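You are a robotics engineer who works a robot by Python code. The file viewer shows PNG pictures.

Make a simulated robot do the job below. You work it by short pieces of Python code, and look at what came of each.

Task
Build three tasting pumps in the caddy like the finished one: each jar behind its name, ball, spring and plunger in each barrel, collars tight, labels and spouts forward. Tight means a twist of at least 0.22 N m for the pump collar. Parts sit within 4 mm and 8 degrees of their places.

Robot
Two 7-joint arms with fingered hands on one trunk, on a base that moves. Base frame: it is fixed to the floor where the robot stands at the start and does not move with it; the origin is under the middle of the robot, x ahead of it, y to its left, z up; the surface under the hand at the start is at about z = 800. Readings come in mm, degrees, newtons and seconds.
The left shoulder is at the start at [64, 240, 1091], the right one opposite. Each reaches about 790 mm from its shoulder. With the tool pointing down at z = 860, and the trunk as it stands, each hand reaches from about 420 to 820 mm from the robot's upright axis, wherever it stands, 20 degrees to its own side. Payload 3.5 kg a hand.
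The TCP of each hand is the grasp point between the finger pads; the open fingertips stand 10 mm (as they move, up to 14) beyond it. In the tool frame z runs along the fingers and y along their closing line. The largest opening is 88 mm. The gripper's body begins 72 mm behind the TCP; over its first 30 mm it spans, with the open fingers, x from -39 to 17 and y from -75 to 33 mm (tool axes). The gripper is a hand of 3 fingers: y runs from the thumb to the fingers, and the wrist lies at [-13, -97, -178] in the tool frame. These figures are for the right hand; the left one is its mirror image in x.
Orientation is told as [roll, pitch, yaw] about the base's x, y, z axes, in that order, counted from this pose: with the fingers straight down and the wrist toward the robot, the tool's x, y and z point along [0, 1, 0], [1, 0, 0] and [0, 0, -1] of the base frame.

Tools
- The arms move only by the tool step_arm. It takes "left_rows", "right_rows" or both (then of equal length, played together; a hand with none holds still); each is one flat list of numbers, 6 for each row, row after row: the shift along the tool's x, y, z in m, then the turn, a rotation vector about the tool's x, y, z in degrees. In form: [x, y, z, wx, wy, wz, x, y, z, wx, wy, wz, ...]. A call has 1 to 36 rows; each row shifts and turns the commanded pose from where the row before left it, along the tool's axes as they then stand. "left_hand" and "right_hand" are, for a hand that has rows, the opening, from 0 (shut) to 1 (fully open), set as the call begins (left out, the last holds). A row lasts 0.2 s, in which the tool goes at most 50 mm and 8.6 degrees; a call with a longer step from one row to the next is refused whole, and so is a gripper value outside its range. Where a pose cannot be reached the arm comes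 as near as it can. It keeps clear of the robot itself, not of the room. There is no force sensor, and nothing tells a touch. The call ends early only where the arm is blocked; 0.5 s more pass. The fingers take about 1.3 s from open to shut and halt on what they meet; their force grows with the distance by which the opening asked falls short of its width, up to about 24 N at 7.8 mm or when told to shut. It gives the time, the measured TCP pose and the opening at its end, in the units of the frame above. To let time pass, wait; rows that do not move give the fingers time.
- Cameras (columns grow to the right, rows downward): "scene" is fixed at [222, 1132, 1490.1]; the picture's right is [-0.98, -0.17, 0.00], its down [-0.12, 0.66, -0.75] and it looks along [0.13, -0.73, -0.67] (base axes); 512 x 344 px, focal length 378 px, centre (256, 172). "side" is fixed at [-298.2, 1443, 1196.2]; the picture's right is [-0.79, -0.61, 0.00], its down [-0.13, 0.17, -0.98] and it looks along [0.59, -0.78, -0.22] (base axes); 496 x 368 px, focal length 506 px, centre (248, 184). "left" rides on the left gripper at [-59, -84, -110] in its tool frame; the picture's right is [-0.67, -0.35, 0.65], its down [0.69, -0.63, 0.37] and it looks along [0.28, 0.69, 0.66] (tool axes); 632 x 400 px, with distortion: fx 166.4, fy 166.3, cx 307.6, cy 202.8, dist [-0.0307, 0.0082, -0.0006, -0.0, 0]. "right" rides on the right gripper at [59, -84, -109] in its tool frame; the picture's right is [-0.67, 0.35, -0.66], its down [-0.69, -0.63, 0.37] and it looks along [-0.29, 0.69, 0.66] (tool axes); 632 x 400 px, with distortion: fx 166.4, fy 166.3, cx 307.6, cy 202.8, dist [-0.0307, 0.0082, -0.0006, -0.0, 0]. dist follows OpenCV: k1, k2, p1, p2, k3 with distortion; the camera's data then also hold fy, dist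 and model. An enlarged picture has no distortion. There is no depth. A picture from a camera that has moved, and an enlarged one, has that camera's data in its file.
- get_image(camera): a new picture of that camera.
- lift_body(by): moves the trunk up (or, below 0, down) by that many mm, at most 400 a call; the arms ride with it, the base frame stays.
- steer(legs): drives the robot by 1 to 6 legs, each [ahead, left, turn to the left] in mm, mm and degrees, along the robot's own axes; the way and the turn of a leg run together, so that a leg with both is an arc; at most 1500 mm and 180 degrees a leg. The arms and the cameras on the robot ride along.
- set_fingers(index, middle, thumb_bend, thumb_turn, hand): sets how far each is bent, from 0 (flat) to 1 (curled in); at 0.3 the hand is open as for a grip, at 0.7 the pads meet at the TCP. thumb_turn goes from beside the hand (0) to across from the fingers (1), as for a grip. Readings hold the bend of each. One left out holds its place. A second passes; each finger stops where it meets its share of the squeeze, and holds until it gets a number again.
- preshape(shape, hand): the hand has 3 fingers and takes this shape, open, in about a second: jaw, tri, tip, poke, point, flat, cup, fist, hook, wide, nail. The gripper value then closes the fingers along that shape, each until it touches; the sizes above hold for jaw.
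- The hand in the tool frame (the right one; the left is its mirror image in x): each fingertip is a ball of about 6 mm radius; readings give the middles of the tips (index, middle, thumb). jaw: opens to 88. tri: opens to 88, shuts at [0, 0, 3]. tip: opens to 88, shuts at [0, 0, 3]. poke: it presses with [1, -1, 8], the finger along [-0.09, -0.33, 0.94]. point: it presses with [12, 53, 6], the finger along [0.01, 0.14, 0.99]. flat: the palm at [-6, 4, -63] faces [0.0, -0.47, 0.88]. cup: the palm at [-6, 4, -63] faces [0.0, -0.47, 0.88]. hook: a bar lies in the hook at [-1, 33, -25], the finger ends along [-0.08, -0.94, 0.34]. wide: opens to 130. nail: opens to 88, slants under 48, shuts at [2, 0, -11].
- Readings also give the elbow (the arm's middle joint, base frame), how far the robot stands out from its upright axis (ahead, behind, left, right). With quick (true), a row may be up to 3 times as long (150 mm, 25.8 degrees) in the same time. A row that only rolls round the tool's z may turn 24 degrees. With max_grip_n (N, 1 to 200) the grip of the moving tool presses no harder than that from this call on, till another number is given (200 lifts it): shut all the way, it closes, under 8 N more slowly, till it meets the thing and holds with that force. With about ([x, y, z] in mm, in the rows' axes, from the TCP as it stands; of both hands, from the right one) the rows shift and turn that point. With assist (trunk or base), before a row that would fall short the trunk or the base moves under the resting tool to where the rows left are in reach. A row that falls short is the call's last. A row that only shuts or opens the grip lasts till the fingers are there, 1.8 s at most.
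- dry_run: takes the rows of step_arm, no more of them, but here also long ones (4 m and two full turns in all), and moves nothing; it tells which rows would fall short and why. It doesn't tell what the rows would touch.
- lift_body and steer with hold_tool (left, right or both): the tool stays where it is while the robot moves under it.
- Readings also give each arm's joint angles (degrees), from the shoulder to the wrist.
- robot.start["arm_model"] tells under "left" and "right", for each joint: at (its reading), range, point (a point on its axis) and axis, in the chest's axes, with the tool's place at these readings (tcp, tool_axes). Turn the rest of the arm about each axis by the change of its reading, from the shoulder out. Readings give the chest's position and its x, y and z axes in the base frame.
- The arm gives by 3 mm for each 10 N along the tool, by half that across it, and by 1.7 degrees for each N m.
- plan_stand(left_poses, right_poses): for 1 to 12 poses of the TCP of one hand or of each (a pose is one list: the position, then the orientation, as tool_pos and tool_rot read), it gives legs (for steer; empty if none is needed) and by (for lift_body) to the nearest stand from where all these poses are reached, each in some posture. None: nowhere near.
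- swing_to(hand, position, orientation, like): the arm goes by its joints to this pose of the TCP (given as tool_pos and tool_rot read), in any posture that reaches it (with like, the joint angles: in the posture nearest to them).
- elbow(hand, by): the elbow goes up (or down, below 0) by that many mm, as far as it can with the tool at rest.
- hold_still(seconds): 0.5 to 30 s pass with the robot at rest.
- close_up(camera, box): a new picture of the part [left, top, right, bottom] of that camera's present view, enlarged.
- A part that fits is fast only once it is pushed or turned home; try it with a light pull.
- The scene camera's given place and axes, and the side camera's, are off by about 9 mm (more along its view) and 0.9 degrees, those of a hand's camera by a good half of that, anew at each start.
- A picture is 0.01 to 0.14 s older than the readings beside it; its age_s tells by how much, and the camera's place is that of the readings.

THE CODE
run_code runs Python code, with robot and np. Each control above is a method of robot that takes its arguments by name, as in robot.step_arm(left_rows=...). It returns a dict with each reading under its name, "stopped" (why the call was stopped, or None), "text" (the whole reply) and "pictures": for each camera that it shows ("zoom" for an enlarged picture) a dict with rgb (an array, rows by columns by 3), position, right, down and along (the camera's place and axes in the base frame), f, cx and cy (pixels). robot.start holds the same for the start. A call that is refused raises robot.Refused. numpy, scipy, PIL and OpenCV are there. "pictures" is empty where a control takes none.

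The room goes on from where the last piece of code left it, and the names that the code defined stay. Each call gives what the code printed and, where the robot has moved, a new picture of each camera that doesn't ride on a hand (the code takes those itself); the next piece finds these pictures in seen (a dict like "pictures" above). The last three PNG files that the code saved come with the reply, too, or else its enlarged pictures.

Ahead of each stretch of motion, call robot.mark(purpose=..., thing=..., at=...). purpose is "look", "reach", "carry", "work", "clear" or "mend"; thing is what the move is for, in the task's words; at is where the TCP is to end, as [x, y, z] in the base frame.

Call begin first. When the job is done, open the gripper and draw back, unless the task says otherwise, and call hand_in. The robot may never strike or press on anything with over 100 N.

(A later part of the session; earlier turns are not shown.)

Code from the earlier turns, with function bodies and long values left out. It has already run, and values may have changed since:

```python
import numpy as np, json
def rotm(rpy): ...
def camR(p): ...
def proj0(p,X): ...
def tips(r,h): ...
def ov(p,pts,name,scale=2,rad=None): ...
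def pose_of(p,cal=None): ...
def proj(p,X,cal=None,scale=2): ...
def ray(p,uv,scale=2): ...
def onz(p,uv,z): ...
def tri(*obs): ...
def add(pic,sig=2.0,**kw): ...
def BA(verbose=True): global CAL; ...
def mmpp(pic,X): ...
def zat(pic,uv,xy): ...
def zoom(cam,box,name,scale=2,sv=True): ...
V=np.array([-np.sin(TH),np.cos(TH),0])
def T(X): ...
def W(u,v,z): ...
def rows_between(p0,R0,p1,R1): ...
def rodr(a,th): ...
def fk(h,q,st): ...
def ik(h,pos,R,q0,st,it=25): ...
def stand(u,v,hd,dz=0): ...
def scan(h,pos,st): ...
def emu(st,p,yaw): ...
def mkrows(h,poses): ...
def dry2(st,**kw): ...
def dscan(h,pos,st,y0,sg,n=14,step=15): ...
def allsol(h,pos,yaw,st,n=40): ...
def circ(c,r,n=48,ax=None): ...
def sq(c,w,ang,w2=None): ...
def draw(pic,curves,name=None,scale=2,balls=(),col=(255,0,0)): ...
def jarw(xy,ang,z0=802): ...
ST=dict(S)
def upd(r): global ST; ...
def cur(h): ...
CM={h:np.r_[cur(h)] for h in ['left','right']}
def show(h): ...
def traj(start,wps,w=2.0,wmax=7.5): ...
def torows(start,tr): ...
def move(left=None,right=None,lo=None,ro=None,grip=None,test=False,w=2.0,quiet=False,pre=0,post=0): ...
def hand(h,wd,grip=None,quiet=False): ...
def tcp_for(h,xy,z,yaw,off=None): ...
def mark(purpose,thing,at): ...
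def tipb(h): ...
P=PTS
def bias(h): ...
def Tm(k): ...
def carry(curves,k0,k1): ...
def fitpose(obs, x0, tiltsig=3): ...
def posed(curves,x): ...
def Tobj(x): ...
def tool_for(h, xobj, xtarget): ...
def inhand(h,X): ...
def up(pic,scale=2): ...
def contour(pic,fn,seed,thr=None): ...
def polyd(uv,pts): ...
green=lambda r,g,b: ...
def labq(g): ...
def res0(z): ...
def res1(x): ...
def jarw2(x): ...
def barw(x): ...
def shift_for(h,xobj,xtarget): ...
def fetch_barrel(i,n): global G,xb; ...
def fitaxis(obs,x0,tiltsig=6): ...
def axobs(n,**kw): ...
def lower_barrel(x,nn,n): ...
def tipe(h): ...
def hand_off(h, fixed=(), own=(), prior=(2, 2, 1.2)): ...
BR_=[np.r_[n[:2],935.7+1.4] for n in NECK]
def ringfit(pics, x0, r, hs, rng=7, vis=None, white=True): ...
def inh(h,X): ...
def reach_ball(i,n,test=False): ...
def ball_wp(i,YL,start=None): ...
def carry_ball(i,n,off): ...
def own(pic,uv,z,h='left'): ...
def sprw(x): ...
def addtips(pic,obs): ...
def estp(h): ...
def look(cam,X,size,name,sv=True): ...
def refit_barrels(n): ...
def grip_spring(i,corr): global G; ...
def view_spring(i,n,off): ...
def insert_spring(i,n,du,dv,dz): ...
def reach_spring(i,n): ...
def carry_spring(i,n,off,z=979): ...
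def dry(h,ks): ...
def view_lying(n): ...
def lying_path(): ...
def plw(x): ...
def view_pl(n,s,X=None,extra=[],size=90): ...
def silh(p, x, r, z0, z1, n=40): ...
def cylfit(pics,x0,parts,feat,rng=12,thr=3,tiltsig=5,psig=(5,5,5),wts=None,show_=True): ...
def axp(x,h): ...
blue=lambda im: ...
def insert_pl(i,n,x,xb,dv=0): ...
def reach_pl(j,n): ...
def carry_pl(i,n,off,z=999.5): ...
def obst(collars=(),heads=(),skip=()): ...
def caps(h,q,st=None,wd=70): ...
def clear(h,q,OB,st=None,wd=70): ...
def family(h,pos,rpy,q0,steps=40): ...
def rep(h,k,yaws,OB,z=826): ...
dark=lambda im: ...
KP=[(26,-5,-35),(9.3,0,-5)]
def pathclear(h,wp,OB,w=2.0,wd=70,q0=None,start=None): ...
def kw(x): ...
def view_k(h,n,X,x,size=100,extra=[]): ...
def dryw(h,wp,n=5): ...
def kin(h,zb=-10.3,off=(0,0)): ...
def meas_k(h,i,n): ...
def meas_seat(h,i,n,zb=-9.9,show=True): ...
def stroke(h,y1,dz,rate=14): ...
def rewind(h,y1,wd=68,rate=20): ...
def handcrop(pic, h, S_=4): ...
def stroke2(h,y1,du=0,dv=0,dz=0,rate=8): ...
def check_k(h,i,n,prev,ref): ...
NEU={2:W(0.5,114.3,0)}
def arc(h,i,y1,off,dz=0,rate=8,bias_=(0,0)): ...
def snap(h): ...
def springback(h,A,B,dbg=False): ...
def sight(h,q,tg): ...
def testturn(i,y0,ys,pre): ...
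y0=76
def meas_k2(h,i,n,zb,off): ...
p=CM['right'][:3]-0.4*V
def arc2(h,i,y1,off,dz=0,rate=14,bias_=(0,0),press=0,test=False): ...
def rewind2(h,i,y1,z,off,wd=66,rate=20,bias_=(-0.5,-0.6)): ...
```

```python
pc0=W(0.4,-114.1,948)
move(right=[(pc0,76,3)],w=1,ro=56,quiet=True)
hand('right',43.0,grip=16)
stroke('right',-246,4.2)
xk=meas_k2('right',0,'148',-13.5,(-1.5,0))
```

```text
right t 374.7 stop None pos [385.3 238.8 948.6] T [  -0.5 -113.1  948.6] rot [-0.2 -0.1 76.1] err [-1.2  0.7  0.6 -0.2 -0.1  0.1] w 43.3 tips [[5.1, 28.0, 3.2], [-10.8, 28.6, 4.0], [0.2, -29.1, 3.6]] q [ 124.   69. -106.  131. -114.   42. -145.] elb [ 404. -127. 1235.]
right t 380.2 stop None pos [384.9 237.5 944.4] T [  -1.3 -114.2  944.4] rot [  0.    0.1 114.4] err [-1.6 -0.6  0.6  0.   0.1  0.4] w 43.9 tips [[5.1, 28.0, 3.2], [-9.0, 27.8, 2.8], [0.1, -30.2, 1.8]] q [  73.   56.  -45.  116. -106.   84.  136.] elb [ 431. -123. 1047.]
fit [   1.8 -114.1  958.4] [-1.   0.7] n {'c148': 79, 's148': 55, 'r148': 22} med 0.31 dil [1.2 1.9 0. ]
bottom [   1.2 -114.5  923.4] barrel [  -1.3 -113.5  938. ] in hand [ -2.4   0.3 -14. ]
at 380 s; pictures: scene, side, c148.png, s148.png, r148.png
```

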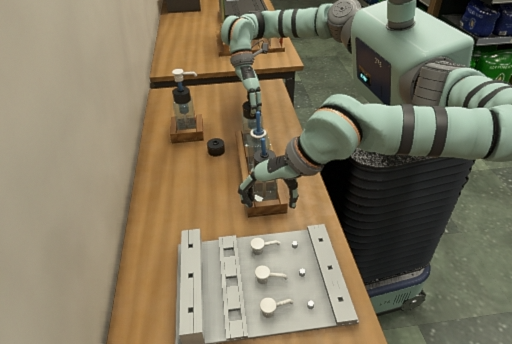

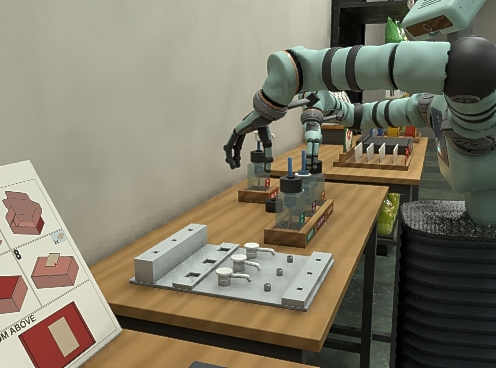

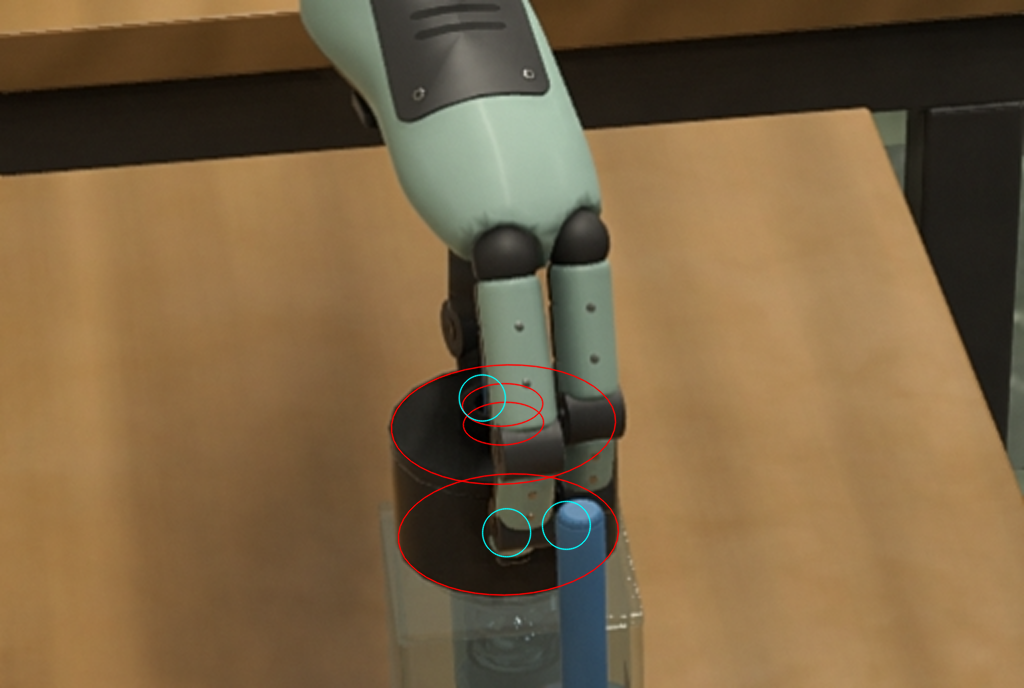

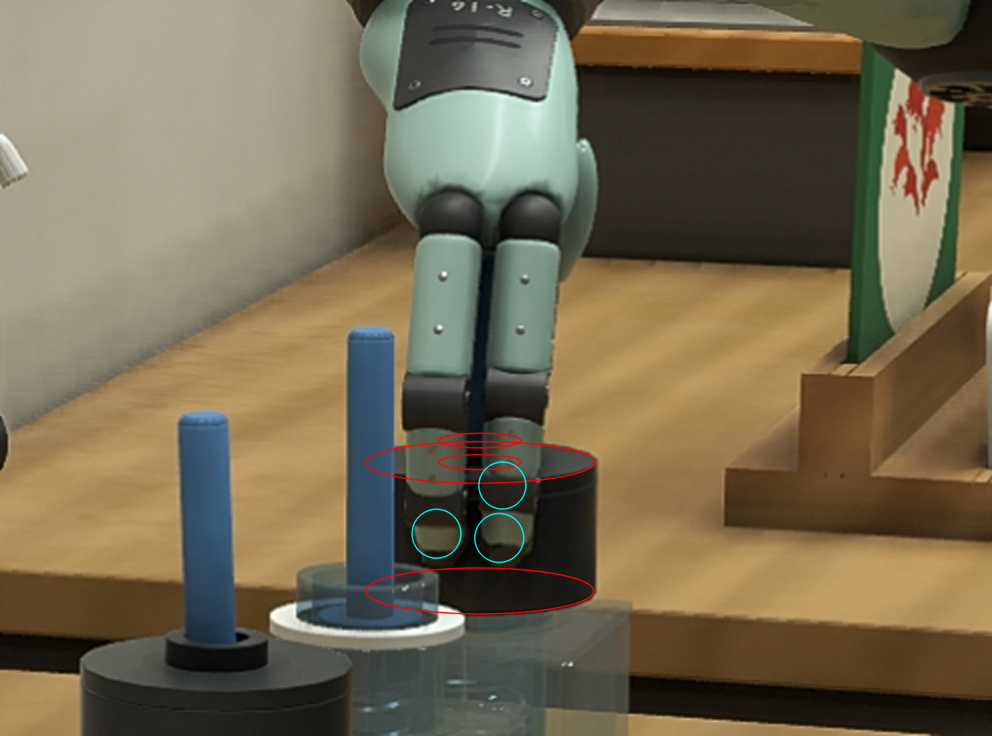

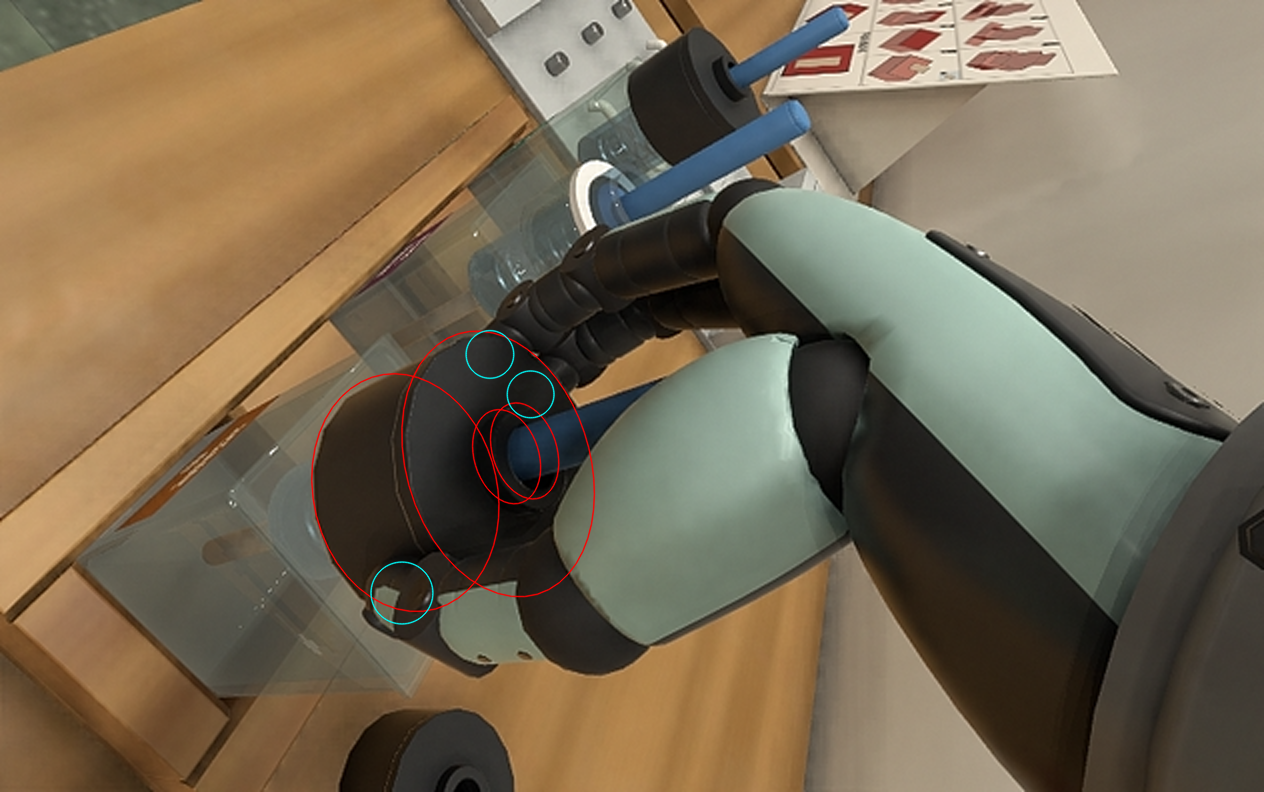

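```python
pc0=W(0.5,-114.1,944)
move(right=[(pc0,-50,40,20)],w=1.5,pre=2,ro=64)
xk=meas_k2('right',0,'149',-14,(-1.5,0))
```

```text
right t 384.3 stop None pos [386.3 239.  943.7] T [   0.5 -113.2  943.7] rot [  0.1   0.2 -49.6] err [-0.3  0.9 -0.3  0.1  0.2  0.4] w 62.1 tips [[5.3, 38.4, 2.5], [-9.4, 38.4, 2.4], [-0.3, -37.4, 2.5]] q [ 127.   35. -102.  108. -120.  122.  -57.] elb [ 393.   50. 1244.]
fit [   0.9 -115.2  957.9] [-0.1  0.2] n {'c149': 52, 's149': 61, 'r149': 54} med 0.34 dil [1.7 2.  1.6]
bottom [   0.7 -115.2  922.9] barrel [  -1.3 -113.5  938. ] in hand [  0.3   1.4 -14.4]
at 384 s; pictures: scene, side, c149.png, s149.png, r149.png
```

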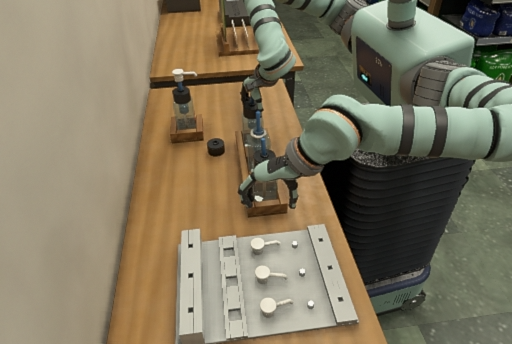

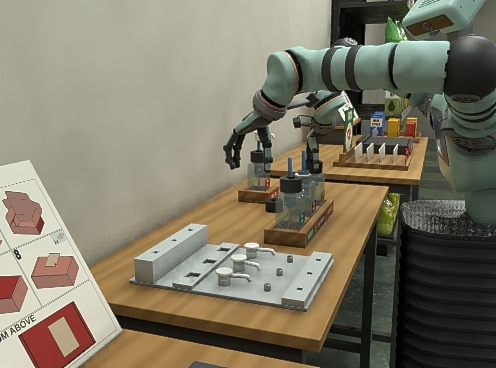

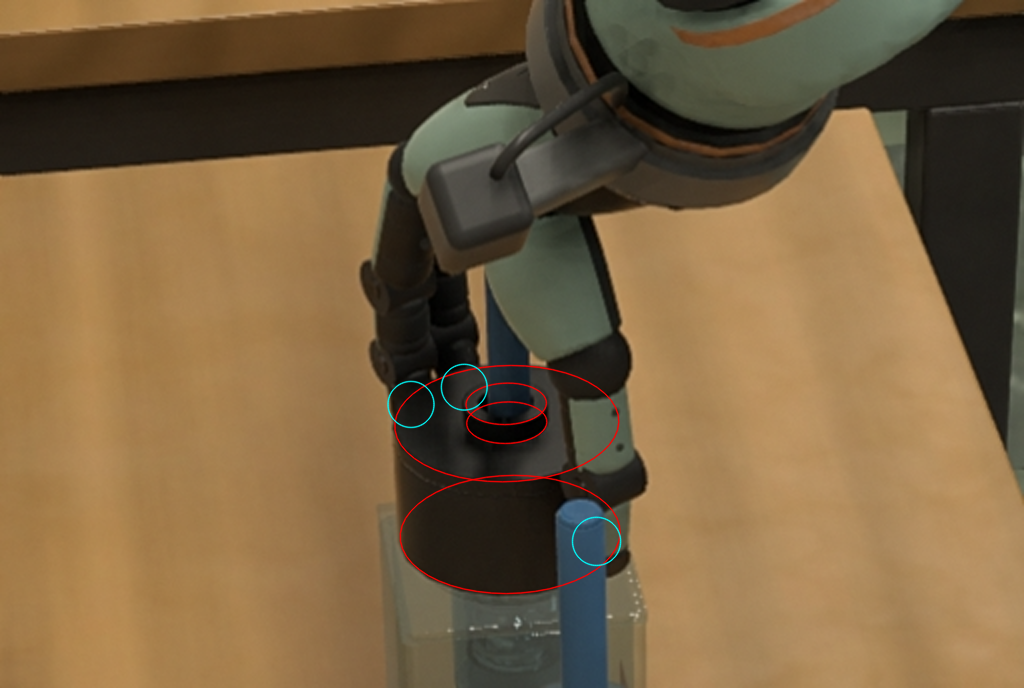

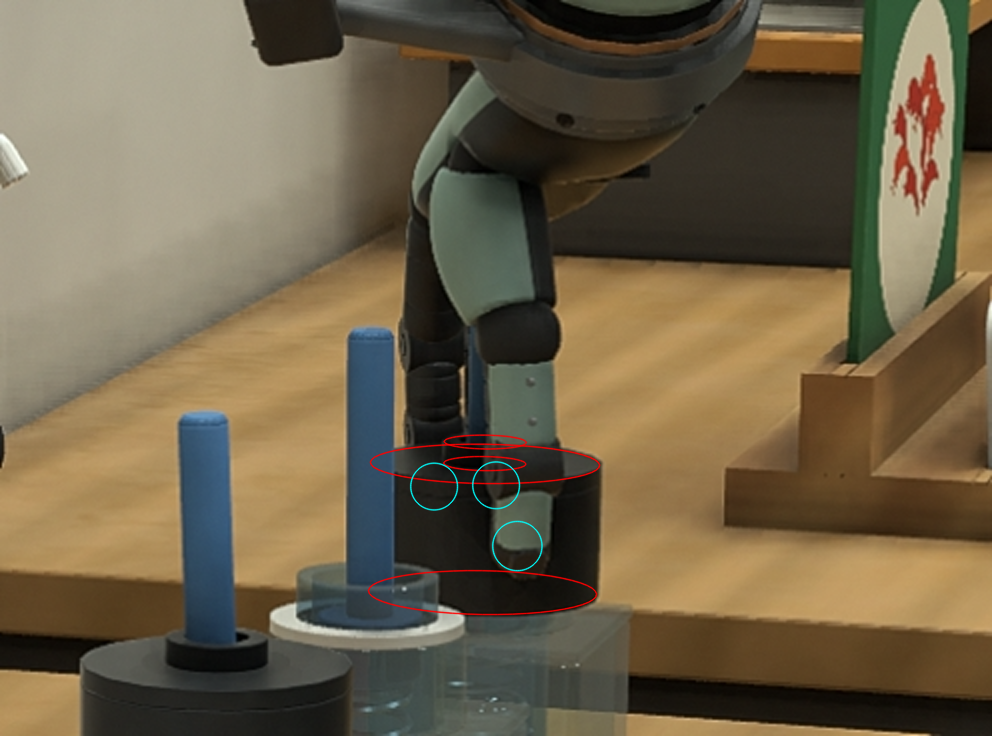

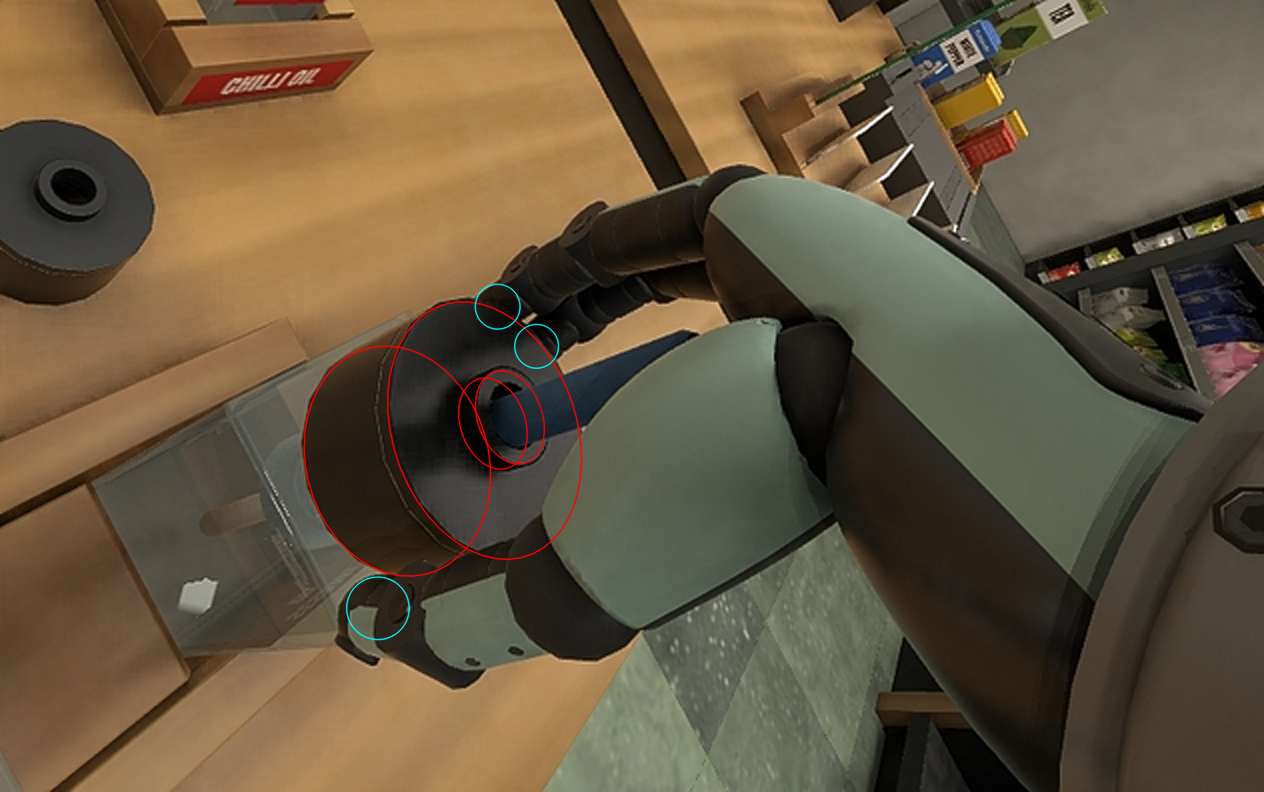

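```python
def yerr(h): return (ST[h+'_tool_rot'][2]-CM[h][5]+180)%360-180
move(right=[(W(0.9,-114.7,944),-50,3)],w=1,ro=56,quiet=True)
hand('right',0,grip=200)
look('right',np.r_[BR_[0][:2],950],130,'r150',sv=False)
stroke('right',-130,0.9); print(yerr('right'))
xk=check_k('right',0,'151',xk,'r150')
```

```text
right t 386.6 stop None pos [385.8 237.2 941.5] T [  -0.5 -114.8  941.5] rot [  0.1   0.4 -49.7] err [-1.3 -0.5 -2.5  0.1  0.4  0.3] w 38.7 tips [[4.7, 28.9, 2.8], [-10.8, 27.1, 2.5], [0.1, -26.9, 2.8]] q [ 127.   35. -101.  109. -120.  122.  -56.] elb [ 393.   50. 1244.]
right t 388.7 stop None pos [384.  239.2 942.8] T [  -1.6 -112.4  942.8] rot [   0.     0.2 -129.8] err [-3.1  1.5 -0.3  0.   0.2  0.2] w 38.3 tips [[4.7, 28.9, 2.8], [-10.8, 27.1, 2.5], [0.1, -26.9, 2.8]] q [ 109.   37.  -87.   85. -103.  136.   -6.] elb [ 426.   32. 1163.]
0.19999999999998863
fit [  -1.  -116.4  957.6] [ 0.3 -0.2] n {'c151': 68, 's151': 59} med 0.46 dil [1.3 2. ]
bottom [  -0.8 -116.3  922.6]
at 389 s; pictures: scene, side, c151.png, s151.png, cmp.png
```

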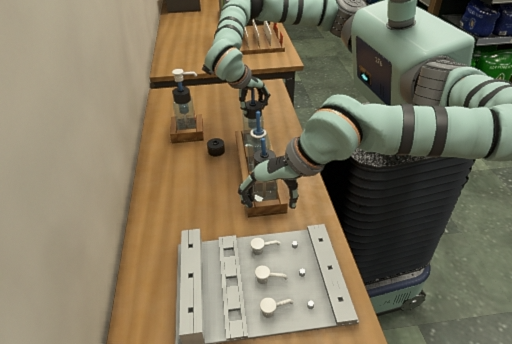

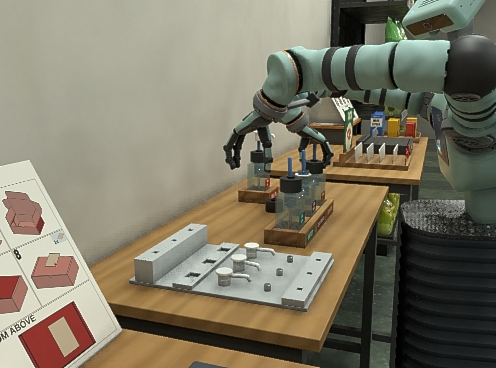

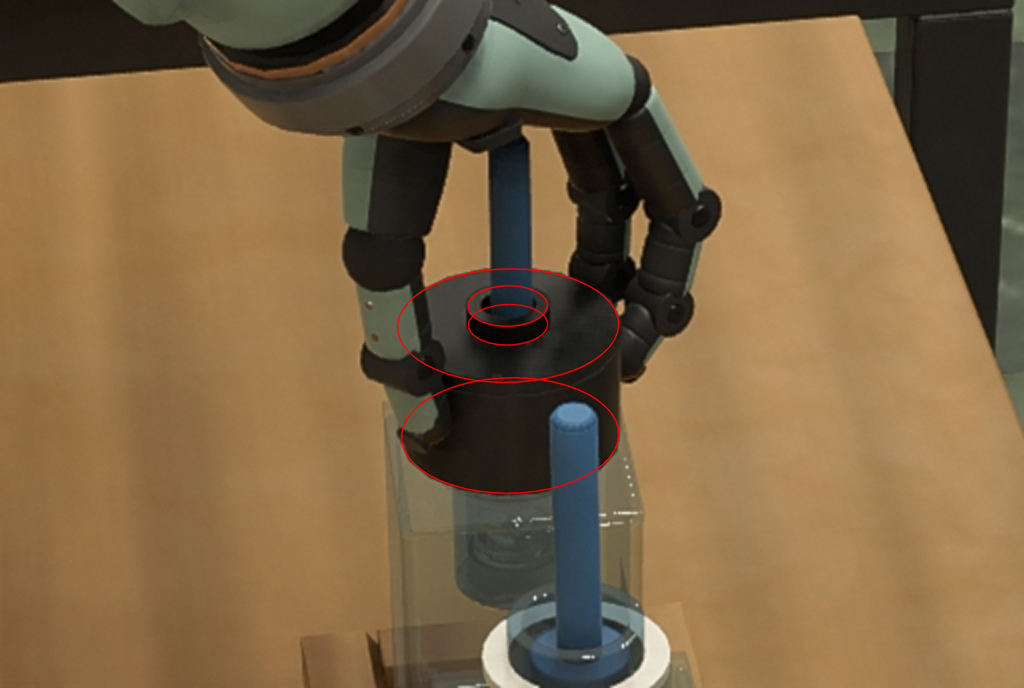

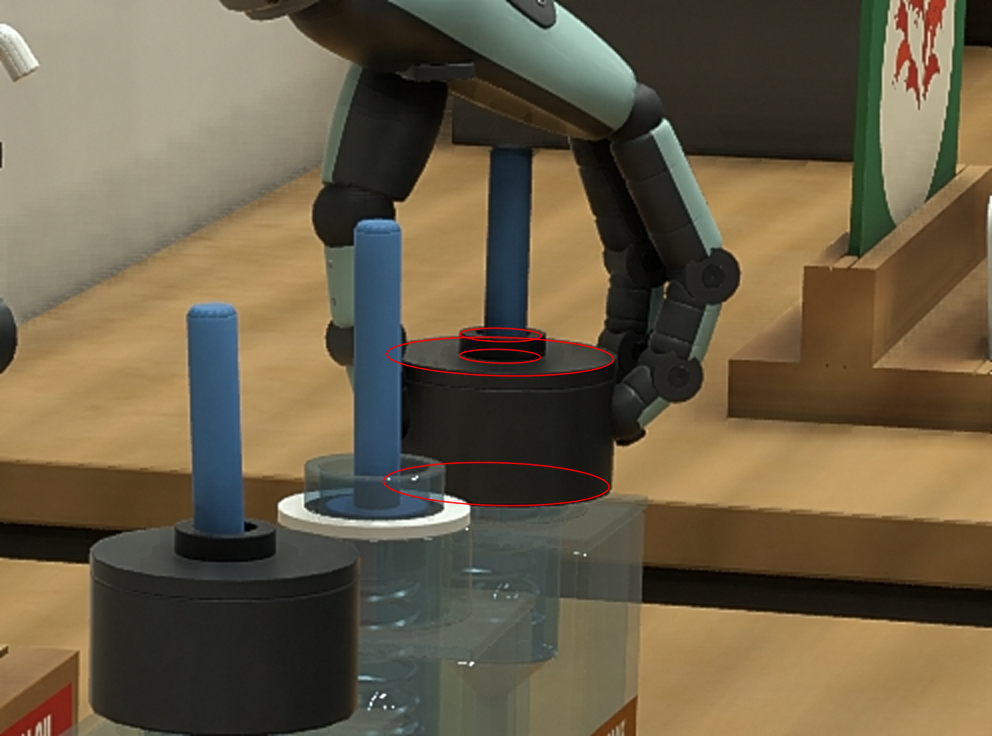

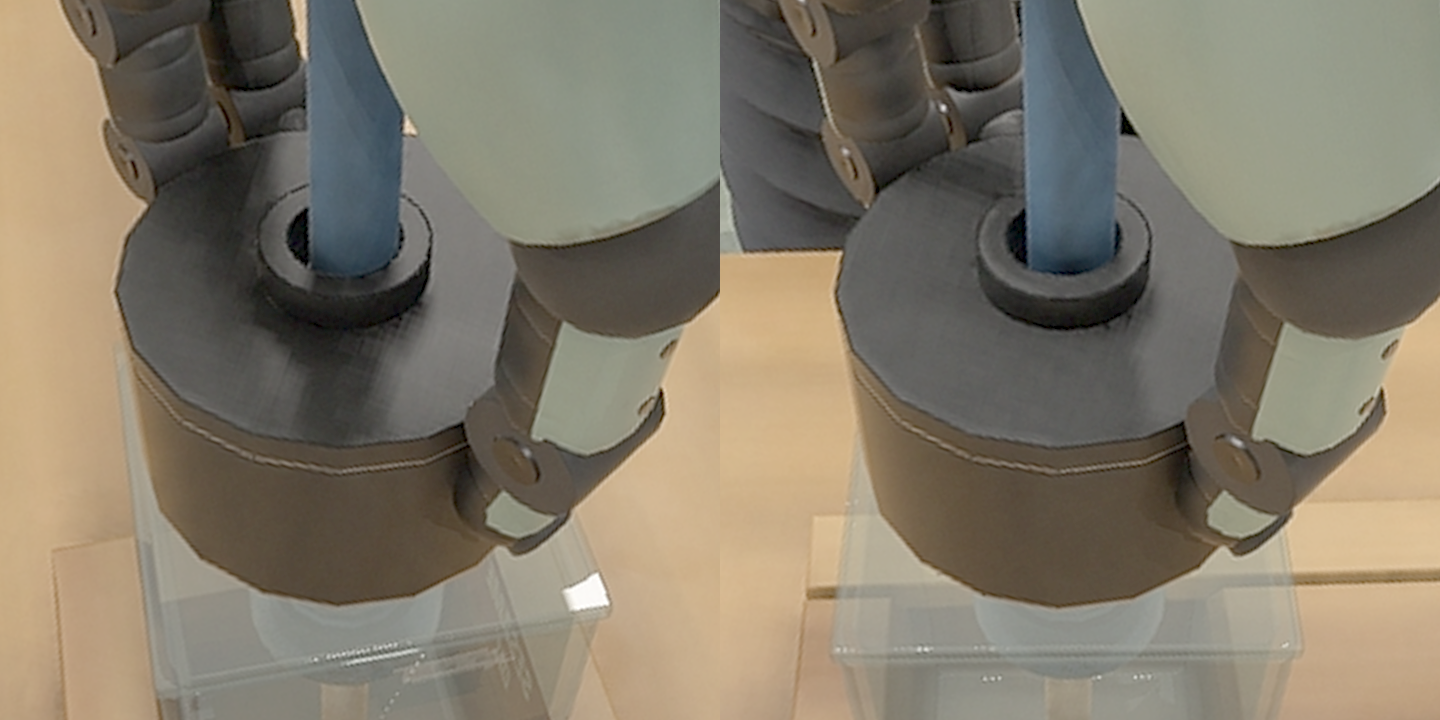

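```python
for k in range(5):
    stroke2('right',CM['right'][5]-15,dz=0.15,rate=8); e=yerr('right'); print(CM['right'][5],round(e,2))
    if e>=0.55: break
xk=check_k('right',0,'152',xk,'r151')
```

```text
right t 389.8 stop None pos [386.9 237.5 942.3] T [   0.6 -114.8  942.3] rot [  -0.1    0.  -144.6] err [-0.2 -0.2 -0.7 -0.1  0.   0.4] w 38.1 tips [[3.9, 28.7, 2.9], [-8.4, 27.5, 3.2], [0.1, -26.9, 2.8]] q [ 104.   39.  -81.   85. -100.  133.   10.] elb [ 437.   16. 1142.]
-145.0 0.4
right t 391.0 stop None pos [386.9 237.5 942. ] T [   0.6 -114.8  942. ] rot [   0.3    0.2 -159.2] err [-0.2 -0.2 -0.8  0.3  0.2  0.8] w 37.7 tips [[4.9, 27.8, 2.6], [-8.4, 27.5, 3.2], [-2.3, -27.2, 2.2]] q [ 99.  42. -74.  86. -97. 128.  27.] elb [ 440.   -7. 1123.]
-160.0 0.8
fit [  -0.8 -115.7  957.3] [-0. -0.] n {'c152': 72, 's152': 65} med 0.46 dil [1.3 1.9]
bottom [  -0.8 -115.8  922.3]
at 391 s; pictures: scene, side, c152.png, s152.png, cmp.png
```

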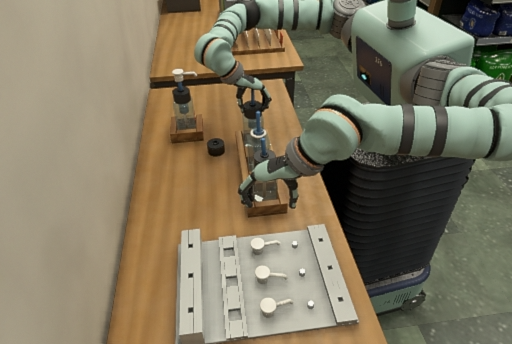

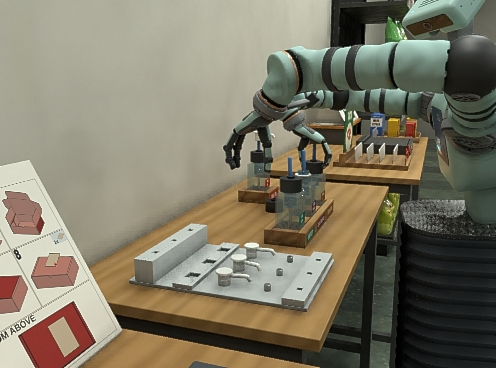

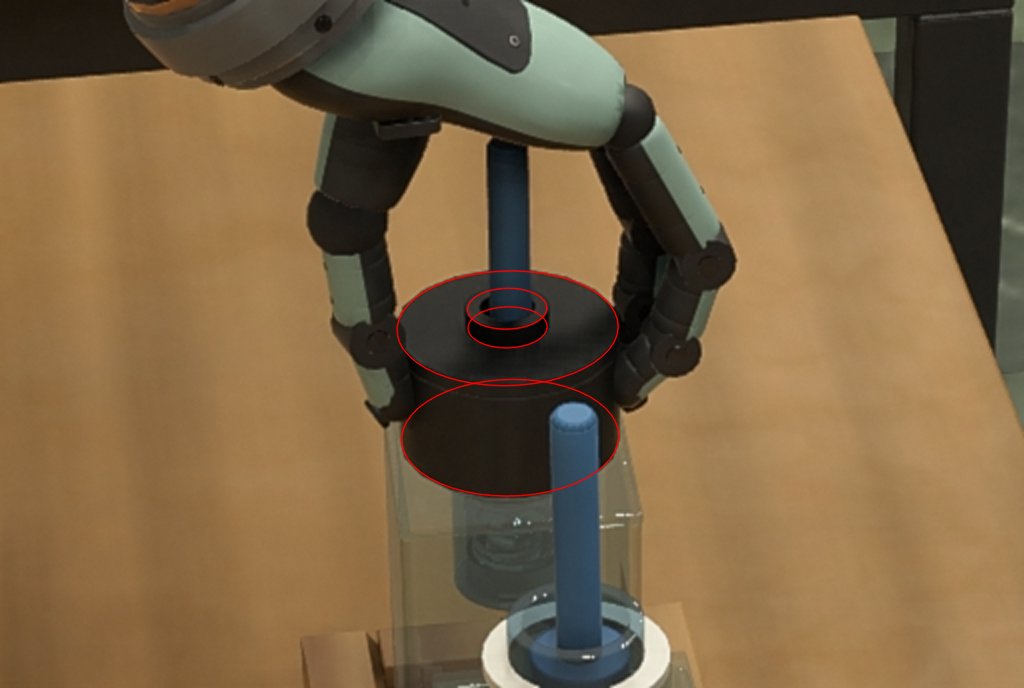

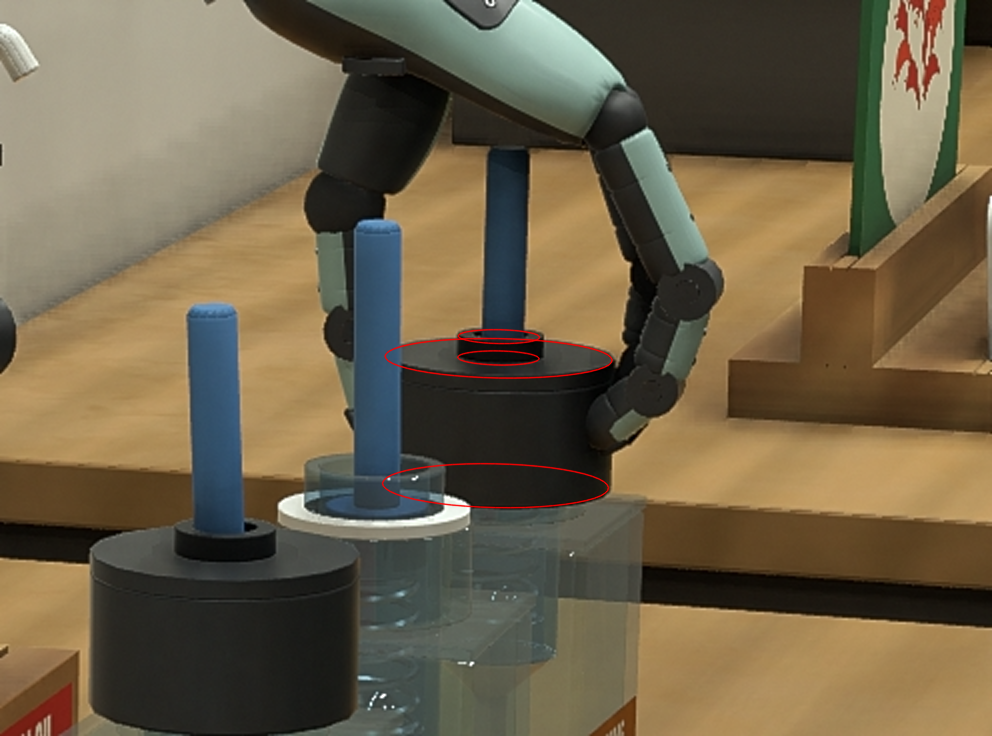

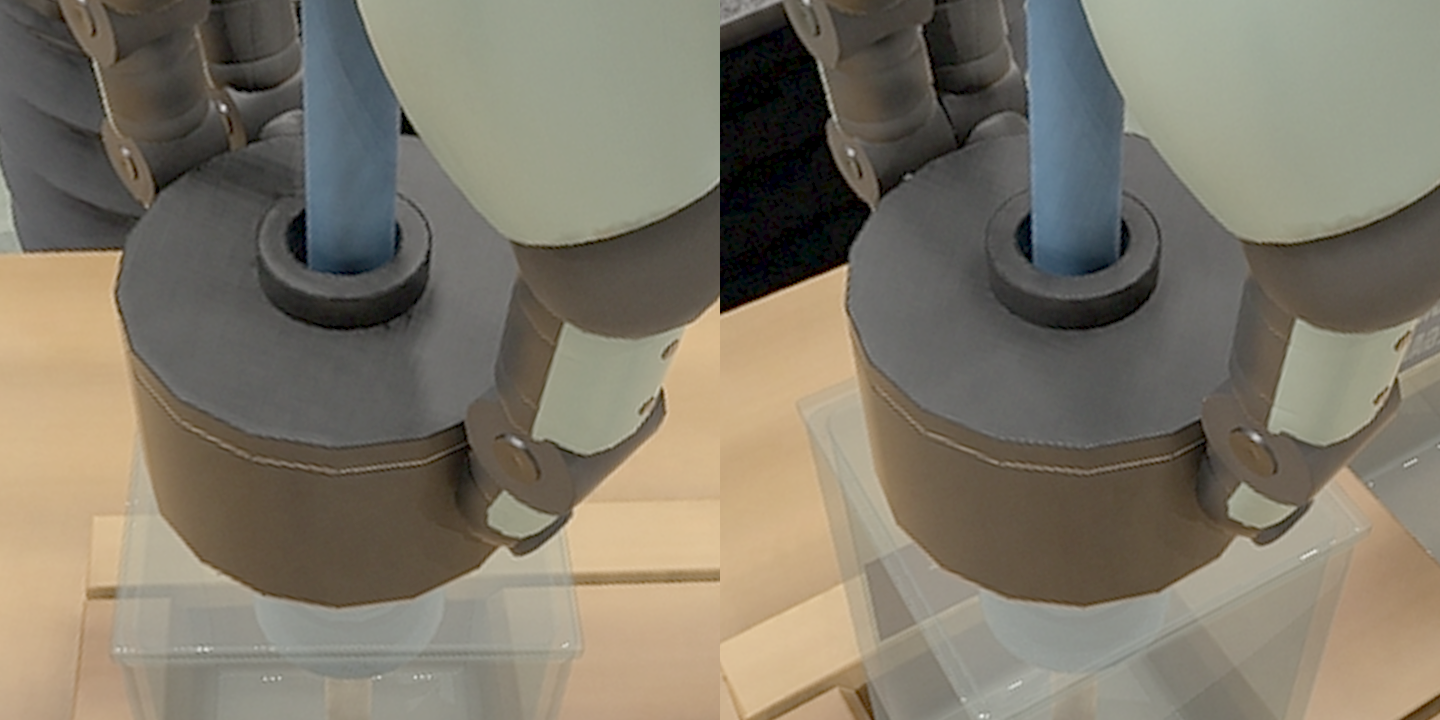

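```python
stroke2('right',-168,dz=0,rate=5); print(yerr('right'))
xk=check_k('right',0,'153',xk,'r152')
```

```text
right t 392.0 stop None pos [387.  237.6 942.2] T [   0.8 -114.8  942.2] rot [   0.     0.1 -166.8] err [-0.1 -0.1 -0.6  0.   0.1  1.2] w 36.7 tips [[6.2, 28.5, 3.0], [-8.4, 27.5, 3.2], [-4.7, -27.1, 1.2]] q [ 96.  43. -70.  88. -96. 124.  36.] elb [ 443.  -14. 1110.]
1.1999999999999886
fit [  -0.8 -115.3  957.2] [-0.1 -0.1] n {'c153': 73, 's153': 66} med 0.29 dil [1.2 2.1]
bottom [  -0.7 -115.3  922.2]
at 392 s; pictures: scene, side, c153.png, s153.png, cmp.png
```

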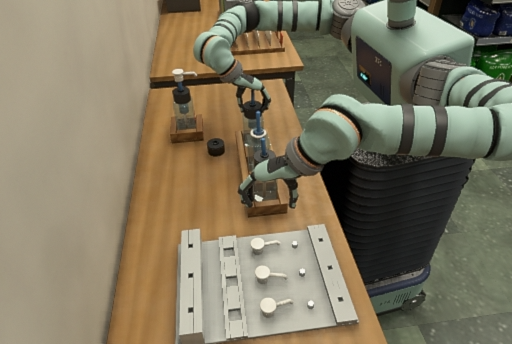

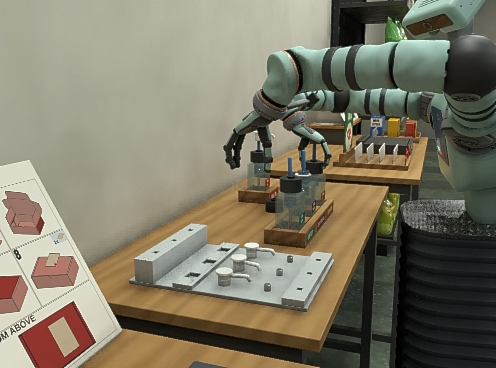

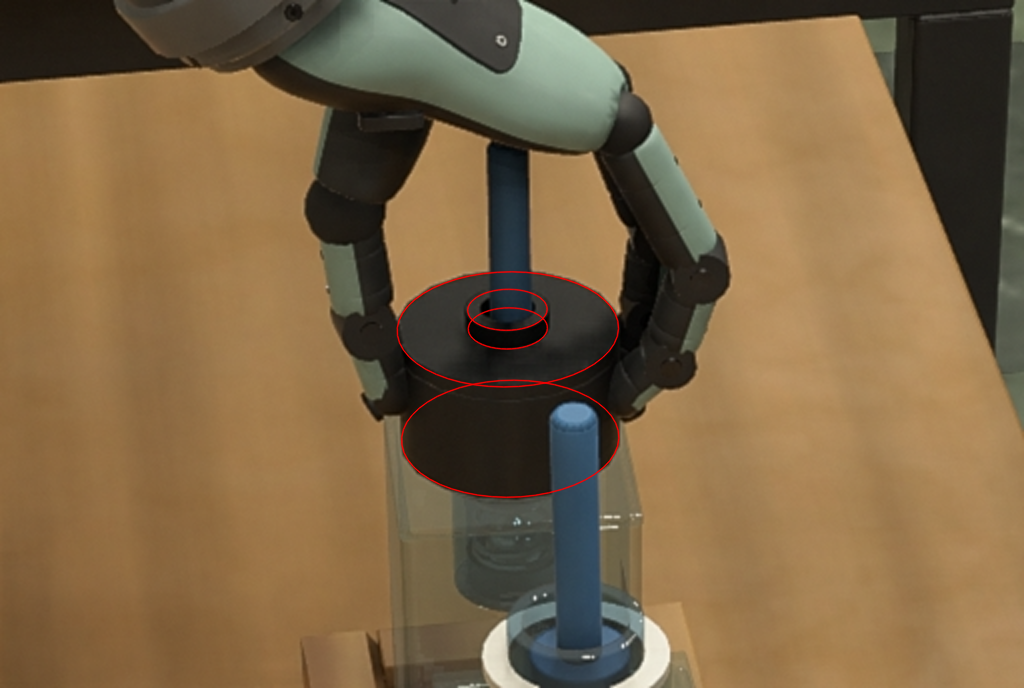

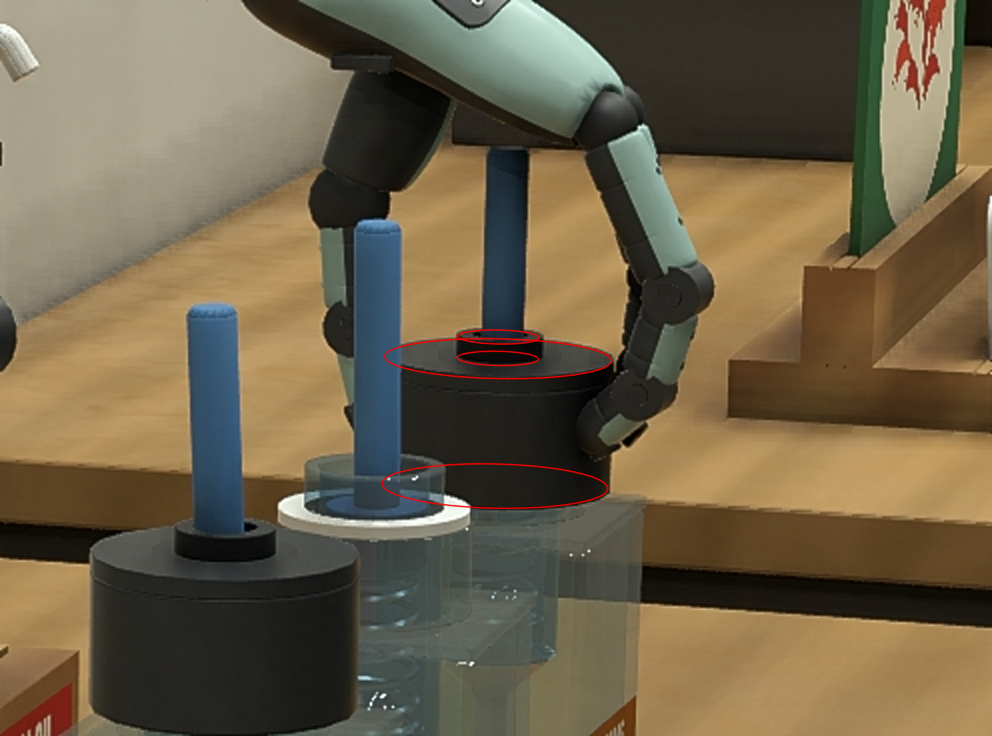

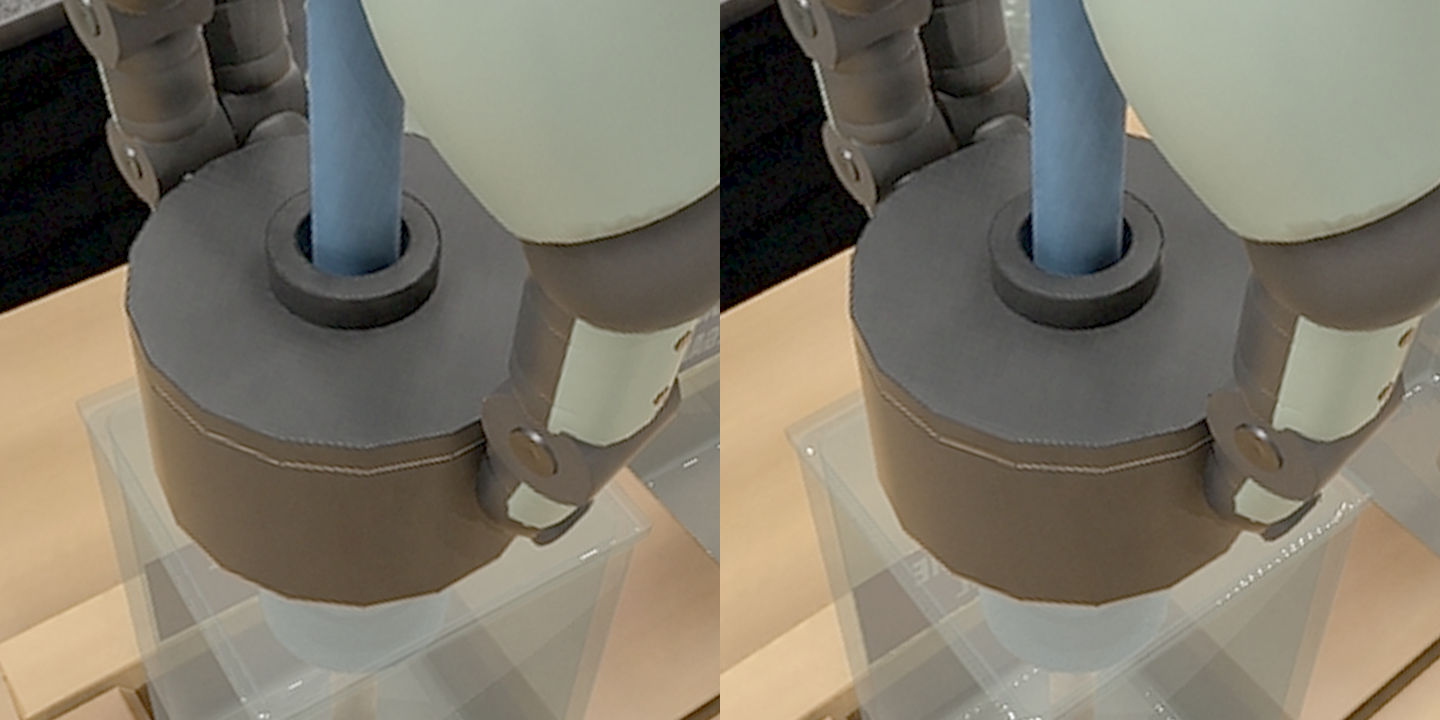

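```python
mark('clear','collar of the sesame oil pump',CM['right'][:3]+[0,0,80])
A_=snap('right'); hand('right',64); B_=snap('right'); springback('right',A_,B_)
XK0=check_k('right',0,'154',xk,'r153')
X=P['kA']+[0,0,-10]
look('scene',X,110,'c155',sv=False); look('side',X,110,'s155',sv=False)
xA=cylfit(['c155','s155'],np.r_[P['kA'],0,0,0],KP,dark,rng=12,thr=3,tiltsig=0.3,psig=(4,4,0.5),show_=False)
OBA=obst(collars=(0,2))
for y in(-60,-70,-80,-90,-100,-120,-140,-160):
    pA=tcp_for('right',xA[:2],825.5,y,off=[-1,0,0])
    wp=[(CM['right'][:3]+[0,0,78],-168),(W(100,-118,1015),(y-168)/2),(pA+[0,0,130],y),(pA,y)]
    q,out=pathclear('right',wp,OBA,wd=62); print(y,q.round(),clear('right',q,OBA,wd=62)[:3],dryw('right',wp)[:40])
```

```text
right t 393.5 stop None pos [387.  237.8 942.8] T [   0.8 -114.6  942.8] rot [   0.     0.1 -167.6] err [-0.1  0.1 -0.   0.   0.1  0.4] w 64.4 tips [[4.6, 37.7, 3.1], [-9.0, 37.8, 4.2], [0.6, -39.6, 1.8]] q [ 96.  43. -70.  88. -96. 124.  37.] elb [ 444.  -19. 1112.]
spring-back about z: picture -0.75 deg (x,y 0.09 0.04; shift [-0.5 -1.5  0.3]; n 255, med 0.59), reading -0.80 deg -> 0.44 N m
fit [   0.1 -114.9  956.8] [-0.4  0.2] n {'c154': 104, 's154': 74} med 0.42 dil [1.  2.2]
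bottom [  -0.1 -115.2  921.8]
fit [ 113.  -118.5  835.7] [-0.8 -0.2] n {'c155': 114, 's155': 94} med 0.47 dil [0.8 0.5]
22 rows; least ((-3, 'fing', 'collar0'), 1115, np.float64(0.0)) row 0 ; end ((28, 'wrist', 'jar0'), 1152, np.float64(0.0))
-60 [ 113.   22. -115.   73. -116.  107.  -61.] [(28, 'wrist', 'jar0'), (29, 'flange', 'jar0'), (34, 'fore2', 'stem0')] every row is in reach
21 rows; least ((-3, 'fing', 'collar0'), 1115, np.float64(0.0)) row 0 ; end ((36, 'wrist', 'jar1'), 1143, np.float64(0.0))
-70 [ 112.   20. -115.   67. -113.  112.  -59.] [(36, 'wrist', 'jar1'), (37, 'flange', 'jar0'), (41, 'fore2', 'stem0')] every row is in reach
19 rows; least ((-3, 'fing', 'collar0'), 1115, np.float64(0.0)) row 0 ; end ((45, 'wrist', 'jar1'), 1134, np.float64(0.0))
-80 [ 111.   18. -115.   61. -110.  116.  -57.] [(45, 'wrist', 'jar1'), (46, 'flange', 'jar0'), (46, 'fore2', 'stem0')] every row is in reach
18 rows; least ((-3, 'fing', 'collar0'), 1115, np.float64(0.0)) row 0 ; end ((47, 'palm', 'jar0'), 1125, np.float64(0.0))
-90 [ 110.   17. -115.   55. -107.  120.  -55.] [(47, 'palm', 'jar0'), (50, 'fore2', 'stem0'), (51, 'fing', 'jar0')] every row is in reach
17 rows; least ((-3, 'fing', 'collar0'), 1115, np.float64(0.0)) row 0 ; end ((43, 'fing', 'jar0'), 1115, np.float64(0.0))
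-100 [ 109.   15. -116.   49. -105.  124.  -53.] [(43, 'fing', 'jar0'), (44, 'palm', 'jar0'), (45, 'fing', 'jar0')] every row is in reach
14 rows; least ((-3, 'fing', 'collar0'), 1115, np.float64(0.0)) row 0 ; end ((27, 'fing', 'jar0'), 1097, np.float64(0.0))
-120 [ 106.   13. -116.   37.  -99.  132.  -47.] [(27, 'fing', 'jar0'), (29, 'fing', 'jar0'), (39, 'palm', 'jar0')] every row is in reach
12 rows; least ((-3, 'fing', 'collar0'), 1115, np.float64(0.0)) row 0 ; end ((18, 'fing', 'jar0'), 1083, np.float64(0.0))
-140 [ 103.   14. -114.   30.  -94.  135.  -35.] [(18, 'fing', 'jar0'), (20, 'fing', 'jar0'), (37, 'cam', 'mjar')] every row is in reach
12 rows; least ((-3, 'fing', 'collar0'), 1115, np.float64(0.0)) row 0 ; end ((4, 'cam', 'mcol'), 1075, np.float64(0.0))
-160 [  99.   19. -100.   33.  -95.  131.  -12.] [(4, 'cam', 'mcol'), (14, 'fing', 'jar0'), (16, 'fing', 'jar0')] every row is in reach
at 393 s; pictures: scene, side, c154.png, s154.png, cmp.png
```

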